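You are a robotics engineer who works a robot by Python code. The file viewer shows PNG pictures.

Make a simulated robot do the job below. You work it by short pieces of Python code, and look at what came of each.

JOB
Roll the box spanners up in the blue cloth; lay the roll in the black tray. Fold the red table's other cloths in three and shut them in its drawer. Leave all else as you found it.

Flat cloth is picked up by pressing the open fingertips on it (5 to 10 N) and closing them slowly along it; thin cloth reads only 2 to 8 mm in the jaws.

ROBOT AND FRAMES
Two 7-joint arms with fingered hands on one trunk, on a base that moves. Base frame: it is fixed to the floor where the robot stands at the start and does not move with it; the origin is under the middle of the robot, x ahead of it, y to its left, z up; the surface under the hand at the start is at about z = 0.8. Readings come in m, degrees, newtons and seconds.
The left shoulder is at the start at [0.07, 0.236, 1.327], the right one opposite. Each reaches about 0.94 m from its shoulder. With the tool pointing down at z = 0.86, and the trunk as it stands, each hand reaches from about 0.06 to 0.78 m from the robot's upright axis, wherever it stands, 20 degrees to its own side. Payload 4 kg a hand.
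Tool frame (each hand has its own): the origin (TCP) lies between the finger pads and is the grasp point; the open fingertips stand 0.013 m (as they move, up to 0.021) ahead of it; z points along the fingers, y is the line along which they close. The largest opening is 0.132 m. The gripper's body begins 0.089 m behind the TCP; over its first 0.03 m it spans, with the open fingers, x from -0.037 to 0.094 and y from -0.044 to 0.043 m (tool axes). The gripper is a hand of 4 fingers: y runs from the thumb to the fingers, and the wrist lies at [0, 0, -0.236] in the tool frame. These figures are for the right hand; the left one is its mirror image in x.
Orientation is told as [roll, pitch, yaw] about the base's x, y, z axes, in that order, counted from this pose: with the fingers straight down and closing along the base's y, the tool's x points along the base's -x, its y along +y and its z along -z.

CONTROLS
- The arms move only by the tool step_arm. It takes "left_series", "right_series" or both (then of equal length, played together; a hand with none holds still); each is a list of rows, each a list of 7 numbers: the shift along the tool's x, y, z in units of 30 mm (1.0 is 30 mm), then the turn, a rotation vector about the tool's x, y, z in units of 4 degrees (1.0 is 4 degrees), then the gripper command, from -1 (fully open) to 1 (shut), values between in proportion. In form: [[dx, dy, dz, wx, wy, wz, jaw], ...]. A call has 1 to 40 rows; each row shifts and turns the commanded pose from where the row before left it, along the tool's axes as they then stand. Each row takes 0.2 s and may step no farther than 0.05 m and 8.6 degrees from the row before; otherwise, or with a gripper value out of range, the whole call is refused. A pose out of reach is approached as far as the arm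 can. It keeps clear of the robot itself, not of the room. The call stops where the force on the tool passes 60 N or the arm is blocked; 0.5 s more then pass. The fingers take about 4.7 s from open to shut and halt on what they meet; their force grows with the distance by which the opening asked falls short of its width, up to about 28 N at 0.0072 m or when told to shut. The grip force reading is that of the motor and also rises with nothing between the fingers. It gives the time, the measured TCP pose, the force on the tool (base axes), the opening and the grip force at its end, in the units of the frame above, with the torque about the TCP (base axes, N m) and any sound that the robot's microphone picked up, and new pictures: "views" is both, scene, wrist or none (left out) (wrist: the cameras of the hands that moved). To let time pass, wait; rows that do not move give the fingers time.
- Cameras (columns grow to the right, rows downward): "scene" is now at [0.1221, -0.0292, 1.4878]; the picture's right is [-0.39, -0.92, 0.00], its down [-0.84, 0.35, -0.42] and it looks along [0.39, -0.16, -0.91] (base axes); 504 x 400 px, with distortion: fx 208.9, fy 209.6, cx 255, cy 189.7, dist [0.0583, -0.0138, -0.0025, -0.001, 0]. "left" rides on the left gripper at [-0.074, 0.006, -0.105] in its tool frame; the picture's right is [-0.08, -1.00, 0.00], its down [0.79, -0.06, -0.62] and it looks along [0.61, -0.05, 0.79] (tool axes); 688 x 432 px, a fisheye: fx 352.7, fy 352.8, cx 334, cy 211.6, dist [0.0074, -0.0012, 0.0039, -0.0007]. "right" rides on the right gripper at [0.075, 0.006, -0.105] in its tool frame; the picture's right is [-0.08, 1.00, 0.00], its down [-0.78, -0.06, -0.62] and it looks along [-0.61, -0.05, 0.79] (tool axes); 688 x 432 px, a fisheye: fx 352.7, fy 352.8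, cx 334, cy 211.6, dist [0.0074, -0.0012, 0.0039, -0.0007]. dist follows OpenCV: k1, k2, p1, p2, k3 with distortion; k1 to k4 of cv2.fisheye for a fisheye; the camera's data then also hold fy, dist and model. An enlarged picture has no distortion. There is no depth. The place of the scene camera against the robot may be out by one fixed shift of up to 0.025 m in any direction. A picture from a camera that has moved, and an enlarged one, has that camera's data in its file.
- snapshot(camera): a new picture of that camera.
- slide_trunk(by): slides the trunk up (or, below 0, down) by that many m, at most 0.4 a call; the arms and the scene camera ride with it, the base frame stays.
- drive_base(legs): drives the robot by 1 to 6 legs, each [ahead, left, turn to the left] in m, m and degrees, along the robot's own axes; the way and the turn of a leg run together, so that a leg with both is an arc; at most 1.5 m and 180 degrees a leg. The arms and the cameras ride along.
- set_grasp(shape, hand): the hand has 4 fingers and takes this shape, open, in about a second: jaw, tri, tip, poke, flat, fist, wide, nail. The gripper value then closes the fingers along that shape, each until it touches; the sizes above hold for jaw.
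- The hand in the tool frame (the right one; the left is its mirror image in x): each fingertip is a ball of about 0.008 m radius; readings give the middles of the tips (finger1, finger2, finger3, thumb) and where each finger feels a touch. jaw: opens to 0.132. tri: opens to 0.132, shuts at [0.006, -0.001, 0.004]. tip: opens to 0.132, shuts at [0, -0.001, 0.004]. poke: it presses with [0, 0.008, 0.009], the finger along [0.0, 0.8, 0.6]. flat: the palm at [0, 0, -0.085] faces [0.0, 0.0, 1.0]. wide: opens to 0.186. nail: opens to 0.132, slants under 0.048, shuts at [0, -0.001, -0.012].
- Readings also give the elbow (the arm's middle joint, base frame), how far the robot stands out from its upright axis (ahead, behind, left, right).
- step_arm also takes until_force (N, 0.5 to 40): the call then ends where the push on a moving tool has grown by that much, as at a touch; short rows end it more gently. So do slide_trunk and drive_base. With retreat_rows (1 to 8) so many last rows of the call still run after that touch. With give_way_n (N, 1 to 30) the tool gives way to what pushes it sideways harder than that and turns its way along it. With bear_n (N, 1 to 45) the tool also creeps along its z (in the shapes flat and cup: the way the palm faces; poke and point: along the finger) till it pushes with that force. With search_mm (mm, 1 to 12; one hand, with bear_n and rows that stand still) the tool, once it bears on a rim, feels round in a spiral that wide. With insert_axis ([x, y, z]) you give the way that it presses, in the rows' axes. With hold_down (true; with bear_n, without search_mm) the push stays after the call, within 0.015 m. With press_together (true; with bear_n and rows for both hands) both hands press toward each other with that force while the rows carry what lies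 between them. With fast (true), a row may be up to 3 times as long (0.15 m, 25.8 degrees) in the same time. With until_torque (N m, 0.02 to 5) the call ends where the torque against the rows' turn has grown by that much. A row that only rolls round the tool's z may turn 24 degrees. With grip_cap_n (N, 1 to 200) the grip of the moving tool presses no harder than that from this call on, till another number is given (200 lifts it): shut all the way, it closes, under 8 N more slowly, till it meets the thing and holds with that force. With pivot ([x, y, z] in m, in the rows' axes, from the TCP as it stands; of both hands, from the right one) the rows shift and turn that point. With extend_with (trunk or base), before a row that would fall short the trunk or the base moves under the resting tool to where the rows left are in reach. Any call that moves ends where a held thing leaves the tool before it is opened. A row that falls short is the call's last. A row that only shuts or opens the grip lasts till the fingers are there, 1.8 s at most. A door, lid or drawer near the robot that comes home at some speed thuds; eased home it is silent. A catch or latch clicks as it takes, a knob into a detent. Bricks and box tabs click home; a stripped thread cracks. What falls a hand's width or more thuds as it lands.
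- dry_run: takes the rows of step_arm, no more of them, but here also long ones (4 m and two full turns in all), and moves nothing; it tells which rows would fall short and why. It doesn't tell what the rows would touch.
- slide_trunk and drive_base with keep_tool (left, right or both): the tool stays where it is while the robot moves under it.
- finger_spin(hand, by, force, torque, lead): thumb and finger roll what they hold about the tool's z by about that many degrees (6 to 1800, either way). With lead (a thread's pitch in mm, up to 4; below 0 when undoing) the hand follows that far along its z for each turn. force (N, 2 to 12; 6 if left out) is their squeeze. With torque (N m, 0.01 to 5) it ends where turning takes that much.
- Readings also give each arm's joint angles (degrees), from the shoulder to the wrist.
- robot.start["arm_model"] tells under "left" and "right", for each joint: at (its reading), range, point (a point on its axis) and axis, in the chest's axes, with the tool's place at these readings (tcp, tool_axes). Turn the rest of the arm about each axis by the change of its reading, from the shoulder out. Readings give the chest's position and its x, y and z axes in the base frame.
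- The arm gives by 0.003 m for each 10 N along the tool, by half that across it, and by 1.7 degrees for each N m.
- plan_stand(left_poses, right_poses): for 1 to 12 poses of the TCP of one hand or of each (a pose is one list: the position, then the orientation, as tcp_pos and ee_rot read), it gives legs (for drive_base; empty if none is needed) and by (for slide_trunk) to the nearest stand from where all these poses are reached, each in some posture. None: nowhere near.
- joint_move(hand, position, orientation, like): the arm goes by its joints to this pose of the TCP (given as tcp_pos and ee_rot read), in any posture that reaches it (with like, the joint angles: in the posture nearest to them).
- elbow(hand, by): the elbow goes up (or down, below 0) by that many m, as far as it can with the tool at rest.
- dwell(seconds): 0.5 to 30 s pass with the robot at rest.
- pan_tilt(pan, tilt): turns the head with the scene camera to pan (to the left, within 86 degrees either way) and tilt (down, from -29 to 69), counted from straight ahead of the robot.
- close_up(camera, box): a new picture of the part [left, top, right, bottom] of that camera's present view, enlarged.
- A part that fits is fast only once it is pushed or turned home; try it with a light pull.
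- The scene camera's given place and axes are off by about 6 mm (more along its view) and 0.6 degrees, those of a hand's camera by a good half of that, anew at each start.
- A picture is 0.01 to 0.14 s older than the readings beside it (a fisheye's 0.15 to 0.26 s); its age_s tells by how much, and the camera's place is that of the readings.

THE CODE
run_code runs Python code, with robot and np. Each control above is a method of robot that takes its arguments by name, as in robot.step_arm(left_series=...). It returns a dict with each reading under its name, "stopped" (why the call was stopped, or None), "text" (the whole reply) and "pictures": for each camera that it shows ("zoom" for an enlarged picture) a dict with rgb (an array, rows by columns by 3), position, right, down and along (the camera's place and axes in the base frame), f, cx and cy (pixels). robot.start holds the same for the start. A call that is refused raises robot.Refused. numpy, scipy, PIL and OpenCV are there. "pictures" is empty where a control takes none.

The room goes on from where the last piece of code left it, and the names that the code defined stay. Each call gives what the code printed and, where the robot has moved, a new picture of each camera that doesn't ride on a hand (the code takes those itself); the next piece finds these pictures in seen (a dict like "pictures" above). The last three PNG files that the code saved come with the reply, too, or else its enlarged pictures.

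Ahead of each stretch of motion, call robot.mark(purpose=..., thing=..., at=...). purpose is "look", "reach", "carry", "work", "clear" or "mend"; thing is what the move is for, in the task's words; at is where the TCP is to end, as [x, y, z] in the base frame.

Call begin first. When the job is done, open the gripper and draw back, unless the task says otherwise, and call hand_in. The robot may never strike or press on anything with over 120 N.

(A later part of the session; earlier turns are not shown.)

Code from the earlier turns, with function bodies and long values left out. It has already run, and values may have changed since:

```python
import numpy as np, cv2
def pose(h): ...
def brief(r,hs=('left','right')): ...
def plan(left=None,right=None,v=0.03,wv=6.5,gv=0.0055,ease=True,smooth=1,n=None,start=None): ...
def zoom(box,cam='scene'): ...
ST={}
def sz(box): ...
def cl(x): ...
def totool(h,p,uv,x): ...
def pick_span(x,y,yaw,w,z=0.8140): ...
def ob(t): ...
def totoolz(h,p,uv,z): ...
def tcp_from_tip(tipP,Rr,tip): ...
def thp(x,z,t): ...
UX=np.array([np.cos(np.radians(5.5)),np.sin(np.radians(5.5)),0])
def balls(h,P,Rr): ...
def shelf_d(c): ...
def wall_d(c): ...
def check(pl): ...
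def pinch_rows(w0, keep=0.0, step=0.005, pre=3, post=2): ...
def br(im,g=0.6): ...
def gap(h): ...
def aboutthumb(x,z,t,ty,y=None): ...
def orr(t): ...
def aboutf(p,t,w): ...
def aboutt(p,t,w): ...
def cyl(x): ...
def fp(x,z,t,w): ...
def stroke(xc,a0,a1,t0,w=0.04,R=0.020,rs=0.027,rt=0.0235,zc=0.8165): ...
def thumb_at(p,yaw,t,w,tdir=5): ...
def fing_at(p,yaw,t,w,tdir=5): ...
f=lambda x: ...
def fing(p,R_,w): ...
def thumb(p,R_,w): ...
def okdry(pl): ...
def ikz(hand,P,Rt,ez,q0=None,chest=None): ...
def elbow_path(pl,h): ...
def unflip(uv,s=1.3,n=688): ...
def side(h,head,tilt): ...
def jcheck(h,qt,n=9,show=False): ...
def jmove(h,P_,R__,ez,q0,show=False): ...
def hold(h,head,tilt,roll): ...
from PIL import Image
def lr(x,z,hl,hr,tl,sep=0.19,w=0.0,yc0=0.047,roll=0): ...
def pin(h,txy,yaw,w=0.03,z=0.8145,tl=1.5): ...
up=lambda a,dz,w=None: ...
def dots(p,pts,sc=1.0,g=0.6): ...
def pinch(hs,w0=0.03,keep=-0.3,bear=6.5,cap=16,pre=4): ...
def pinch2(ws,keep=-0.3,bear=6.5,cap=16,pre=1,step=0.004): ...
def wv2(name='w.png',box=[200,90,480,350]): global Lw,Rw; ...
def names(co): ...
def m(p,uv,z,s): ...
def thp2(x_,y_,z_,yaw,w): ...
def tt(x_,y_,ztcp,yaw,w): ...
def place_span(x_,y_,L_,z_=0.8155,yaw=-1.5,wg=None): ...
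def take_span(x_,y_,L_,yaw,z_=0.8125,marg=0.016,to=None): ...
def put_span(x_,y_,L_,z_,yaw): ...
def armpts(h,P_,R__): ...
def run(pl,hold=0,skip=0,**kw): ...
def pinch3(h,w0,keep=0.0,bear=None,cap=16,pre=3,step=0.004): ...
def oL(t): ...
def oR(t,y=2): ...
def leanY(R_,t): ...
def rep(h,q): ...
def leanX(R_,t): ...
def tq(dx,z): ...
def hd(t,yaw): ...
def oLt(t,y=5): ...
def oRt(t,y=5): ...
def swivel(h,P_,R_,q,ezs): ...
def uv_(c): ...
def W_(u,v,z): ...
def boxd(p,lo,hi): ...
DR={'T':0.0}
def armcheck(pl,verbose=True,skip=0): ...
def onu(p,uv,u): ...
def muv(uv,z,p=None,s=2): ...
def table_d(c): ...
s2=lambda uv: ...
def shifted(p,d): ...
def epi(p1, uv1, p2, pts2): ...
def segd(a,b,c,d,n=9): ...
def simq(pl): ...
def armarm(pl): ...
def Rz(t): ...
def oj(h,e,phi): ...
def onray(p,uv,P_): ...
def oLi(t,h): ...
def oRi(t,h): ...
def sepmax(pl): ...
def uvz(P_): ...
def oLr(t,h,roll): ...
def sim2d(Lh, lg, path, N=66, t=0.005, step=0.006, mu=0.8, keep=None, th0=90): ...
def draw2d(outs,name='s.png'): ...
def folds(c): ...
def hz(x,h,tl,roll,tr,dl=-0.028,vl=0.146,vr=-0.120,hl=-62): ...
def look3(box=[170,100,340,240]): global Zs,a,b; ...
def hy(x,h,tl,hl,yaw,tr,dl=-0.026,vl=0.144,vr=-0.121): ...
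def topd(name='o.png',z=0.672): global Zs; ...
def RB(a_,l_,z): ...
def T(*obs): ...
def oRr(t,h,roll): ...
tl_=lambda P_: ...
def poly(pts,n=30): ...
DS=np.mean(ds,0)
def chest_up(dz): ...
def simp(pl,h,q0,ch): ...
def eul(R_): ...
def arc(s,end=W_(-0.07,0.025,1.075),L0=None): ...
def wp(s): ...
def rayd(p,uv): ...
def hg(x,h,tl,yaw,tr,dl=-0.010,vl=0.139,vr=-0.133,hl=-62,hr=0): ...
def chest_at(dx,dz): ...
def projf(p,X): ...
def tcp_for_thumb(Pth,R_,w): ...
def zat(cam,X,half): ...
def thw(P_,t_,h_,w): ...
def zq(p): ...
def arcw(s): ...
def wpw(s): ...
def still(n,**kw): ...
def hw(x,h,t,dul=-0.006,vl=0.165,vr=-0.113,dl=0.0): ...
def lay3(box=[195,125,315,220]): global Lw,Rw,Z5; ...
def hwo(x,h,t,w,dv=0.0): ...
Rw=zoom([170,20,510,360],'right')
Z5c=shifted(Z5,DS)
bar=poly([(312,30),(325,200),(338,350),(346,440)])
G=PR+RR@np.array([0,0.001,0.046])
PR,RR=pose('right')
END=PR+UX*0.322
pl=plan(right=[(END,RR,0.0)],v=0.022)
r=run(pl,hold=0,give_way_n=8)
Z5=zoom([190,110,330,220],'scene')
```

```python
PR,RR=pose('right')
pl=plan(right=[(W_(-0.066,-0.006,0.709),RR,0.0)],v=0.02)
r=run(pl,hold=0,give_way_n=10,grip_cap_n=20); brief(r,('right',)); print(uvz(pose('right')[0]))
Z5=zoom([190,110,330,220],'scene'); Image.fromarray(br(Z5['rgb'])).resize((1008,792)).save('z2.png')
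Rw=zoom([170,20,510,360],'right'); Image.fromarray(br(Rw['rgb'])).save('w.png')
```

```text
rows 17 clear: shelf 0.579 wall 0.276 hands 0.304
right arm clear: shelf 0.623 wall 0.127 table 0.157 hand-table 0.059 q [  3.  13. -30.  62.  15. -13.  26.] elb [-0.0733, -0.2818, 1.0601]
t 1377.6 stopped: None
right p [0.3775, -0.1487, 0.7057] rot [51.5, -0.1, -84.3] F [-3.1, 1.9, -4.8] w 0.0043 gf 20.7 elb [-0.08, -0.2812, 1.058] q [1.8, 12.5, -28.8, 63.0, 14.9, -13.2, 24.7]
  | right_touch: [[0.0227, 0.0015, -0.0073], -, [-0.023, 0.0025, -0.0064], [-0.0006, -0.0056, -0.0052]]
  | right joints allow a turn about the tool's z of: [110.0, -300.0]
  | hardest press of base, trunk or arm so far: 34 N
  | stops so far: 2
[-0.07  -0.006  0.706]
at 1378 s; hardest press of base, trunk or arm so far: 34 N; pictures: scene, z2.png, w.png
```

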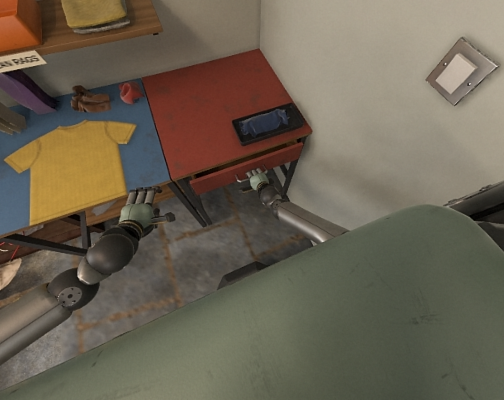

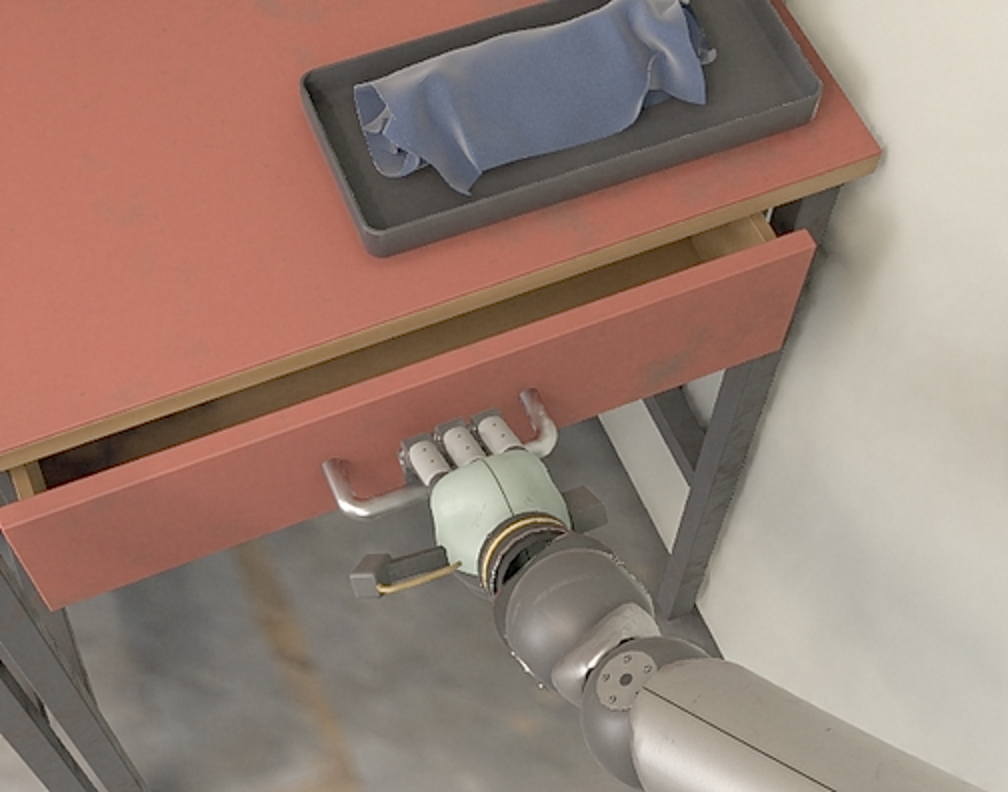

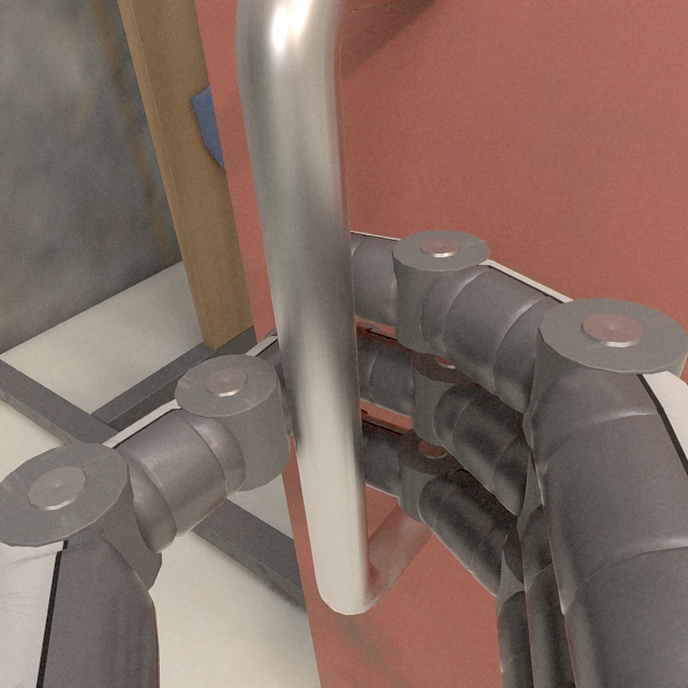

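```python
print(pose('right'))
print({k:ST[k] for k in ('right_tcp_pos','right_ee_rot','right_force','right_gripper_width','right_finger_force','right_fingertips','right_elbow')})
print(uvz(np.array(ST['right_tcp_pos'])))
from PIL import Image
r=robot.snapshot(camera='scene')
Image.fromarray(r['pictures']['scene']['rgb']).resize((1008,800)).save('/tmp/s.png')
r=robot.snapshot(camera='right')
Image.fromarray(r['pictures']['right']['rgb']).save('/tmp/r.png')
print(DR)
```

```text
(array([ 0.3775, -0.1487,  0.7057]), array([[-0.0993,  0.6193,  0.7788],
       [ 0.9951,  0.0632,  0.0766],
       [-0.0017,  0.7826, -0.6225]]))
{'right_tcp_pos': [0.3775, -0.1487, 0.7057], 'right_ee_rot': [51.5, -0.1, -84.3], 'right_force': [-3.1, 1.9, -4.8], 'right_gripper_width': 0.0043, 'right_finger_force': 20.7, 'right_fingertips': [[0.0226, 0.0017, 0.0017], [0.0001, 0.0055, 0.0024], [-0.0231, 0.0019, 0.0021], [-0.0005, -0.0083, 0.0017]], 'right_elbow': [-0.08, -0.2812, 1.058]}
[-0.07  -0.006  0.706]
{'T': 0.0, 'vl': 0.241, 'vr': -0.241, 'zt': 0.76, 'zfront': 0.775, 'zb': 0.666}
at 1378 s; hardest press of base, trunk or arm so far: 34 N; pictures: s.png, r.png
```

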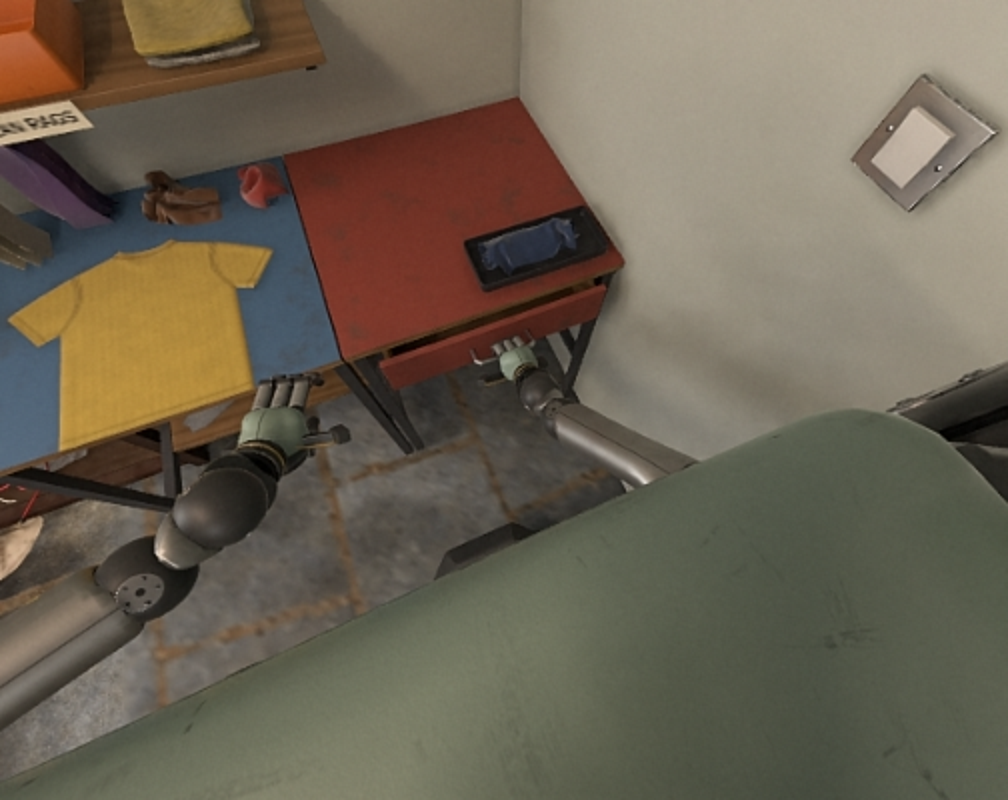

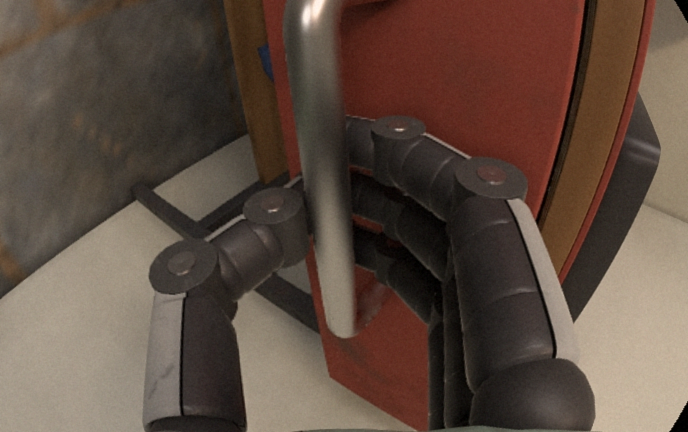

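```python
PR,RR=pose('right')
tgt=PR+UX*0.05
robot.mark(purpose='work',thing='drawer',at=[float(x) for x in PR+UX*0.04])
pl=plan(right=[(tgt,RR,0.0)],v=0.005,ease=False)
print({k:(len(v) if hasattr(v,'__len__') else v) for k,v in pl.items()} if isinstance(pl,dict) else type(pl))
print(check(pl),armcheck(pl),okdry(pl))
try:
    print(np.round(pl['right_series'],3))
except Exception as e:
    print(e)
```

```text
{'right': 3}
rows 10 clear: shelf 0.546 wall 0.278 hands 0.306
right arm clear: shelf 0.584 wall 0.179 table 0.110 hand-table 0.019 q [ 11.  10. -28.  52.  12. -11.  25.] elb [-0.0291, -0.2574, 1.0659]
(np.float64(0.5463910545810858), np.float64(0.2780531496677149), np.float64(0.3056680009480647)) 0.11001353526799801 True
'right_series'
at 1378 s; hardest press of base, trunk or arm so far: 34 N; pictures: scene
```

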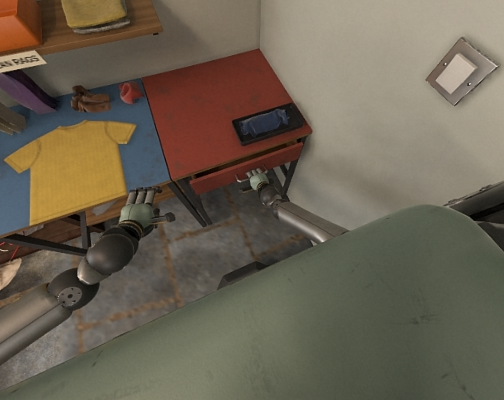

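```python
rows=pl['right']
print([type(x) for x in rows])
for x in rows:
    a=np.array(x); print(a.shape); 
print(np.round(np.array(rows[0]),3)[:3])
```

```text
[<class 'numpy.ndarray'>, <class 'numpy.ndarray'>, <class 'numpy.ndarray'>]
(11, 3)
(11, 3, 3)
(11,)
[[ 0.378 -0.149  0.706]
 [ 0.382 -0.148  0.706]
 [ 0.387 -0.148  0.706]]
at 1378 s; hardest press of base, trunk or arm so far: 34 N; pictures: none, as the robot has not moved
```

```python
r=run(pl,until_force=8)
brief(r,('right',))
print(r['text'])
print(uvz(np.array(ST['right_tcp_pos'])))
r2=robot.snapshot(camera='right')
Image.fromarray(r2['pictures']['right']['rgb']).save('/tmp/r.png')
z=robot.close_up(camera='scene',box=[160,100,330,235])
Image.fromarray(z['pictures']['zoom']['rgb']).save('/tmp/z.png')
```

```text
rows 10 clear: shelf 0.546 wall 0.278 hands 0.306
right arm clear: shelf 0.584 wall 0.179 table 0.110 hand-table 0.019 q [ 11.  10. -28.  52.  12. -11.  25.] elb [-0.0291, -0.2574, 1.0659]
t 1380.3 stopped: stopped in row 10 (right hand): the held thing left the tool; the commanded pose is now the measured one
right p [0.4194, -0.1457, 0.7023] rot [51.4, -0.1, -84.2] F [-2.6, -0.3, -6.1] w 0.0018 gf 20.1 elb [-0.0392, -0.2621, 1.064] q [9.0, 9.9, -28.0, 53.4, 12.3, -11.1, 25.0]
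  | right_touch: [-, -, -, [-0.0001, -0.0089, -0.0166]]
  | right joints allow a turn about the tool's z of: [100.0, -300.0]
  | heard: thud
  | hardest press of base, trunk or arm so far: 34 N
  | stops so far: 2
  | stopped in row 10 (right hand): the held thing left the tool; the commanded pose is now the measured one
time_s: 1380.3
left_tcp_pos: [0.2327, 0.2064, 0.9694]
left_ee_rot: [47.9, 1.2, -101.3]
left_force: [-2.8, -0.9, -1.5]
left_ft_torque: [0.06, -0.49, 0.14]
left_gripper_width: 0.0475
left_finger_force: 0.0
left_shape: jaw
left_fingertips: [[-0.0235, 0.0323, 0.0058], [-0.0002, 0.033, 0.0058], [0.0222, 0.0326, 0.0041], [0.0003, -0.0341, 0.0044]]
left_joint angles: [21.0, 59.5, -72.5, 129.8, 14.7, -54.7, 54.4]
left_elbow: [-0.1231, 0.5338, 1.214]
right_tcp_pos: [0.4194, -0.1457, 0.7023]
right_ee_rot: [51.4, -0.1, -84.2]
right_force: [-2.6, -0.3, -6.1]
right_ft_torque: [0.01, -0.02, 0.01]
right_gripper_width: 0.0018
right_finger_force: 20.1
right_shape: jaw
right_fingertips: [[0.0238, -0.0012, 0.0013], [-0.0001, 0.0085, 0.0045], [-0.0223, -0.0003, 0.0006], [-0.0011, -0.005, 0.0007]]
right_touch: [-, -, -, [-0.0001, -0.0089, -0.0166]]
right_joint angles: [9.0, 9.9, -28.0, 53.4, 12.3, -11.1, 25.0]
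right_elbow: [-0.0392, -0.2621, 1.064]
right joints allow a turn about the tool's z of: [100.0, -300.0]
trunk travel left (down, up): [-0.879, 0.061]
robot x, y, heading: [-0.2185, -0.0004, 5.7]
stands out: [0.64, 0.29, 0.59, 0.36]
chest position: [-0.2151, 0.0024, 1.3993]
chest axes: [[0.9945, 0.1048, -0.0026], [-0.1048, 0.9945, -0.0004], [0.0026, 0.0006, 1.0]]
head pan, tilt: [-22.8, 64.8]
heard: thud
hardest press of base, trunk or arm so far: 34 N
stops so far: 2
stopped in row 10 (right hand): the held thing left the tool; the commanded pose is now the measured one
[-0.028 -0.007  0.702]
at 1380 s; hardest press of base, trunk or arm so far: 34 N; pictures: scene, r.png, z.png
```

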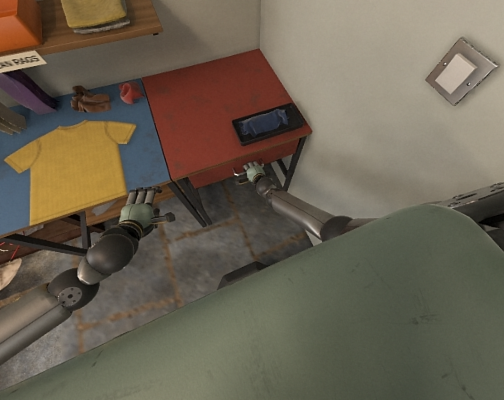

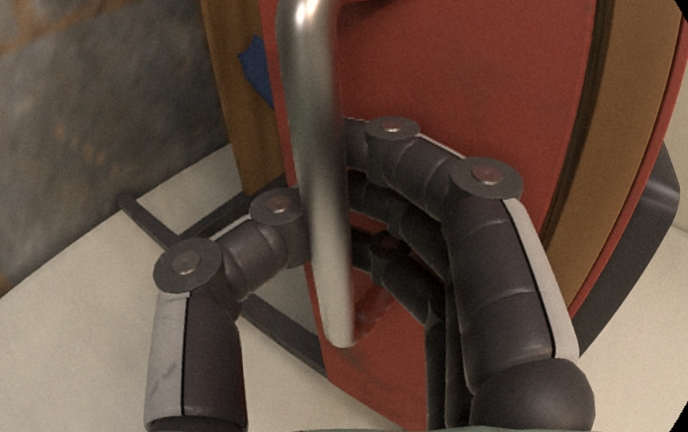

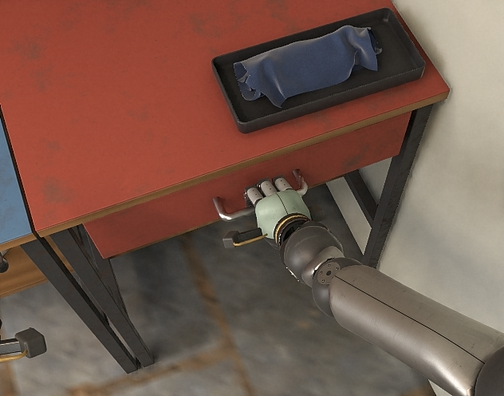

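```python
PR,RR=pose('right')
zt=RR[:,2]
end=PR-zt*0.14
robot.mark(purpose='clear',thing='drawer',at=[float(x) for x in end])
pl=plan(right=[(PR-zt*0.003,RR,0.032)],v=0.01)
r=run(pl,hold=1)
brief(r,('right',))
print(r.get('right_touch'), r['right_gripper_width'])
if r['right_gripper_width']>0.026 and not r.get('stopped'):
    P2,_=pose('right')
    pl=plan(right=[(PR-zt*0.04,RR,0.034),(end,RR,0.06)],v=0.022)
    r=run(pl)
    brief(r,('right',))
r2=robot.snapshot(camera='right')
Image.fromarray(r2['pictures']['right']['rgb']).save('/tmp/r.png')
z=robot.close_up(camera='scene',box=[160,100,330,235])
Image.fromarray(z['pictures']['zoom']['rgb']).save('/tmp/z.png')
```

```text
rows 8 clear: shelf 0.555 wall 0.277 hands 0.312
right arm clear: shelf 0.593 wall 0.193 table 0.117 hand-table 0.027 q [  9.  10. -28.  54.  12. -11.  25.] elb [-0.0392, -0.2616, 1.0636]
t 1383.6 stopped: None
right p [0.4164, -0.146, 0.7059] rot [51.3, -0.2, -84.2] F [-4.3, -0.7, -0.9] w 0.032 gf 0.1 elb [-0.0431, -0.265, 1.0629] q [8.2, 10.4, -28.0, 55.1, 12.3, -12.1, 24.8]
  | right_touch: [[0.0234, 0.0285, 0.0106], [0.0007, 0.0275, 0.011], [-0.0229, 0.029, 0.0101], -]
  | right joints allow a turn about the tool's z of: [100.0, -300.0]
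  | hardest press of base, trunk or arm so far: 34 N
  | stops so far: 2
[[0.0234, 0.0285, 0.0106], [0.0007, 0.0275, 0.011], [-0.0229, 0.029, 0.0101], None] 0.032
rows 9 clear: shelf 0.554 wall 0.276 hands 0.265
right arm clear: shelf 0.593 wall 0.132 table 0.121 hand-table 0.029 q [-13.  20. -28.  93.  19. -27.  21.] elb [-0.1625, -0.335, 1.0713]
t 1385.9 stopped: None
right p [0.3121, -0.1558, 0.7902] rot [51.3, -0.2, -84.3] F [0.0, -0.2, 0.6] w 0.0587 gf 0.0 elb [-0.1639, -0.3331, 1.071] q [-13.5, 19.7, -27.2, 93.4, 19.1, -26.8, 20.3]
  | right joints allow a turn about the tool's z of: [110.0, -270.0]
  | hardest press of base, trunk or arm so far: 34 N
  | stops so far: 2
at 1386 s; hardest press of base, trunk or arm so far: 34 N; pictures: scene, r.png, z.png
```

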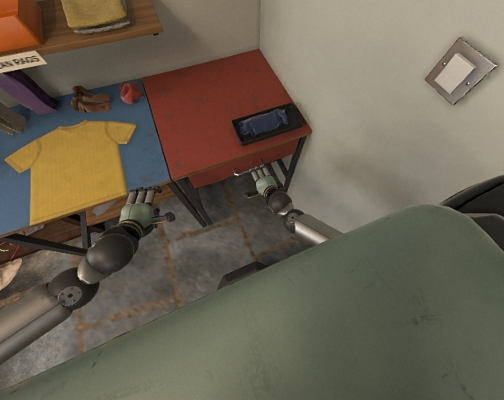

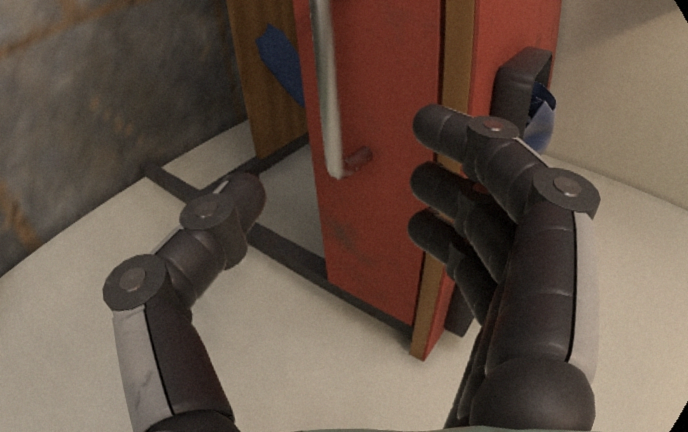

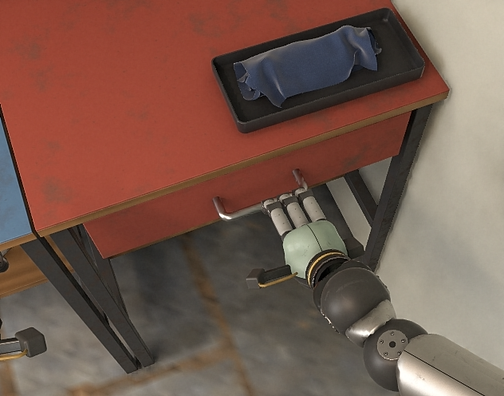

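```python
z=robot.close_up(camera='right',box=[190,0,400,200])
Image.fromarray(z['pictures']['zoom']['rgb']).save('/tmp/z1.png')
z=robot.close_up(camera='scene',box=[222,92,316,158])
Image.fromarray(z['pictures']['zoom']['rgb']).save('/tmp/z2.png')
r2=robot.snapshot(camera='left')
Image.fromarray(r2['pictures']['left']['rgb']).save('/tmp/l.png')
```

```text
at 1386 s; hardest press of base, trunk or arm so far: 34 N; pictures: z1.png, z2.png, l.png
```

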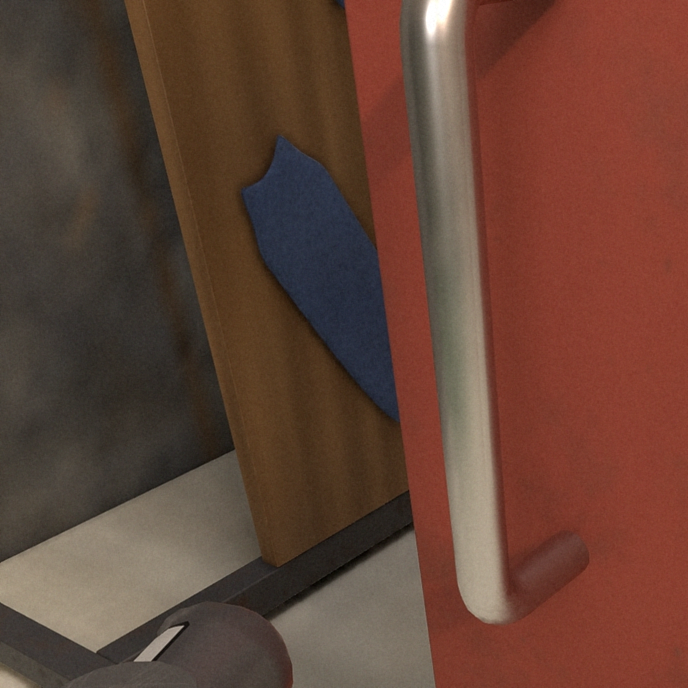

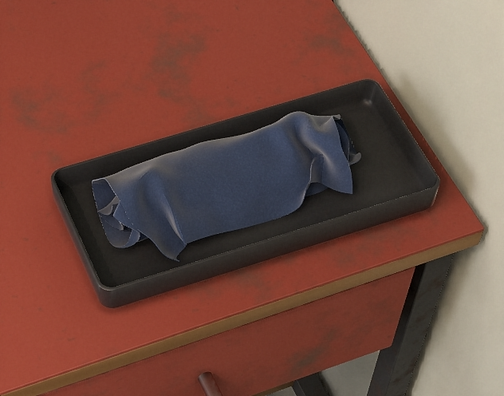

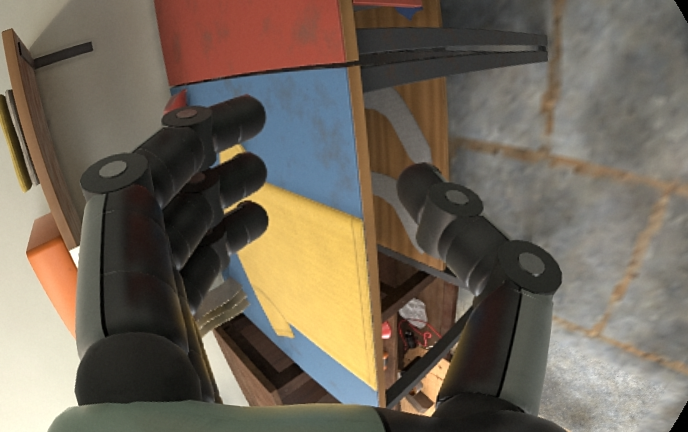

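Request:
hand_in()

```text
Handed in.
```

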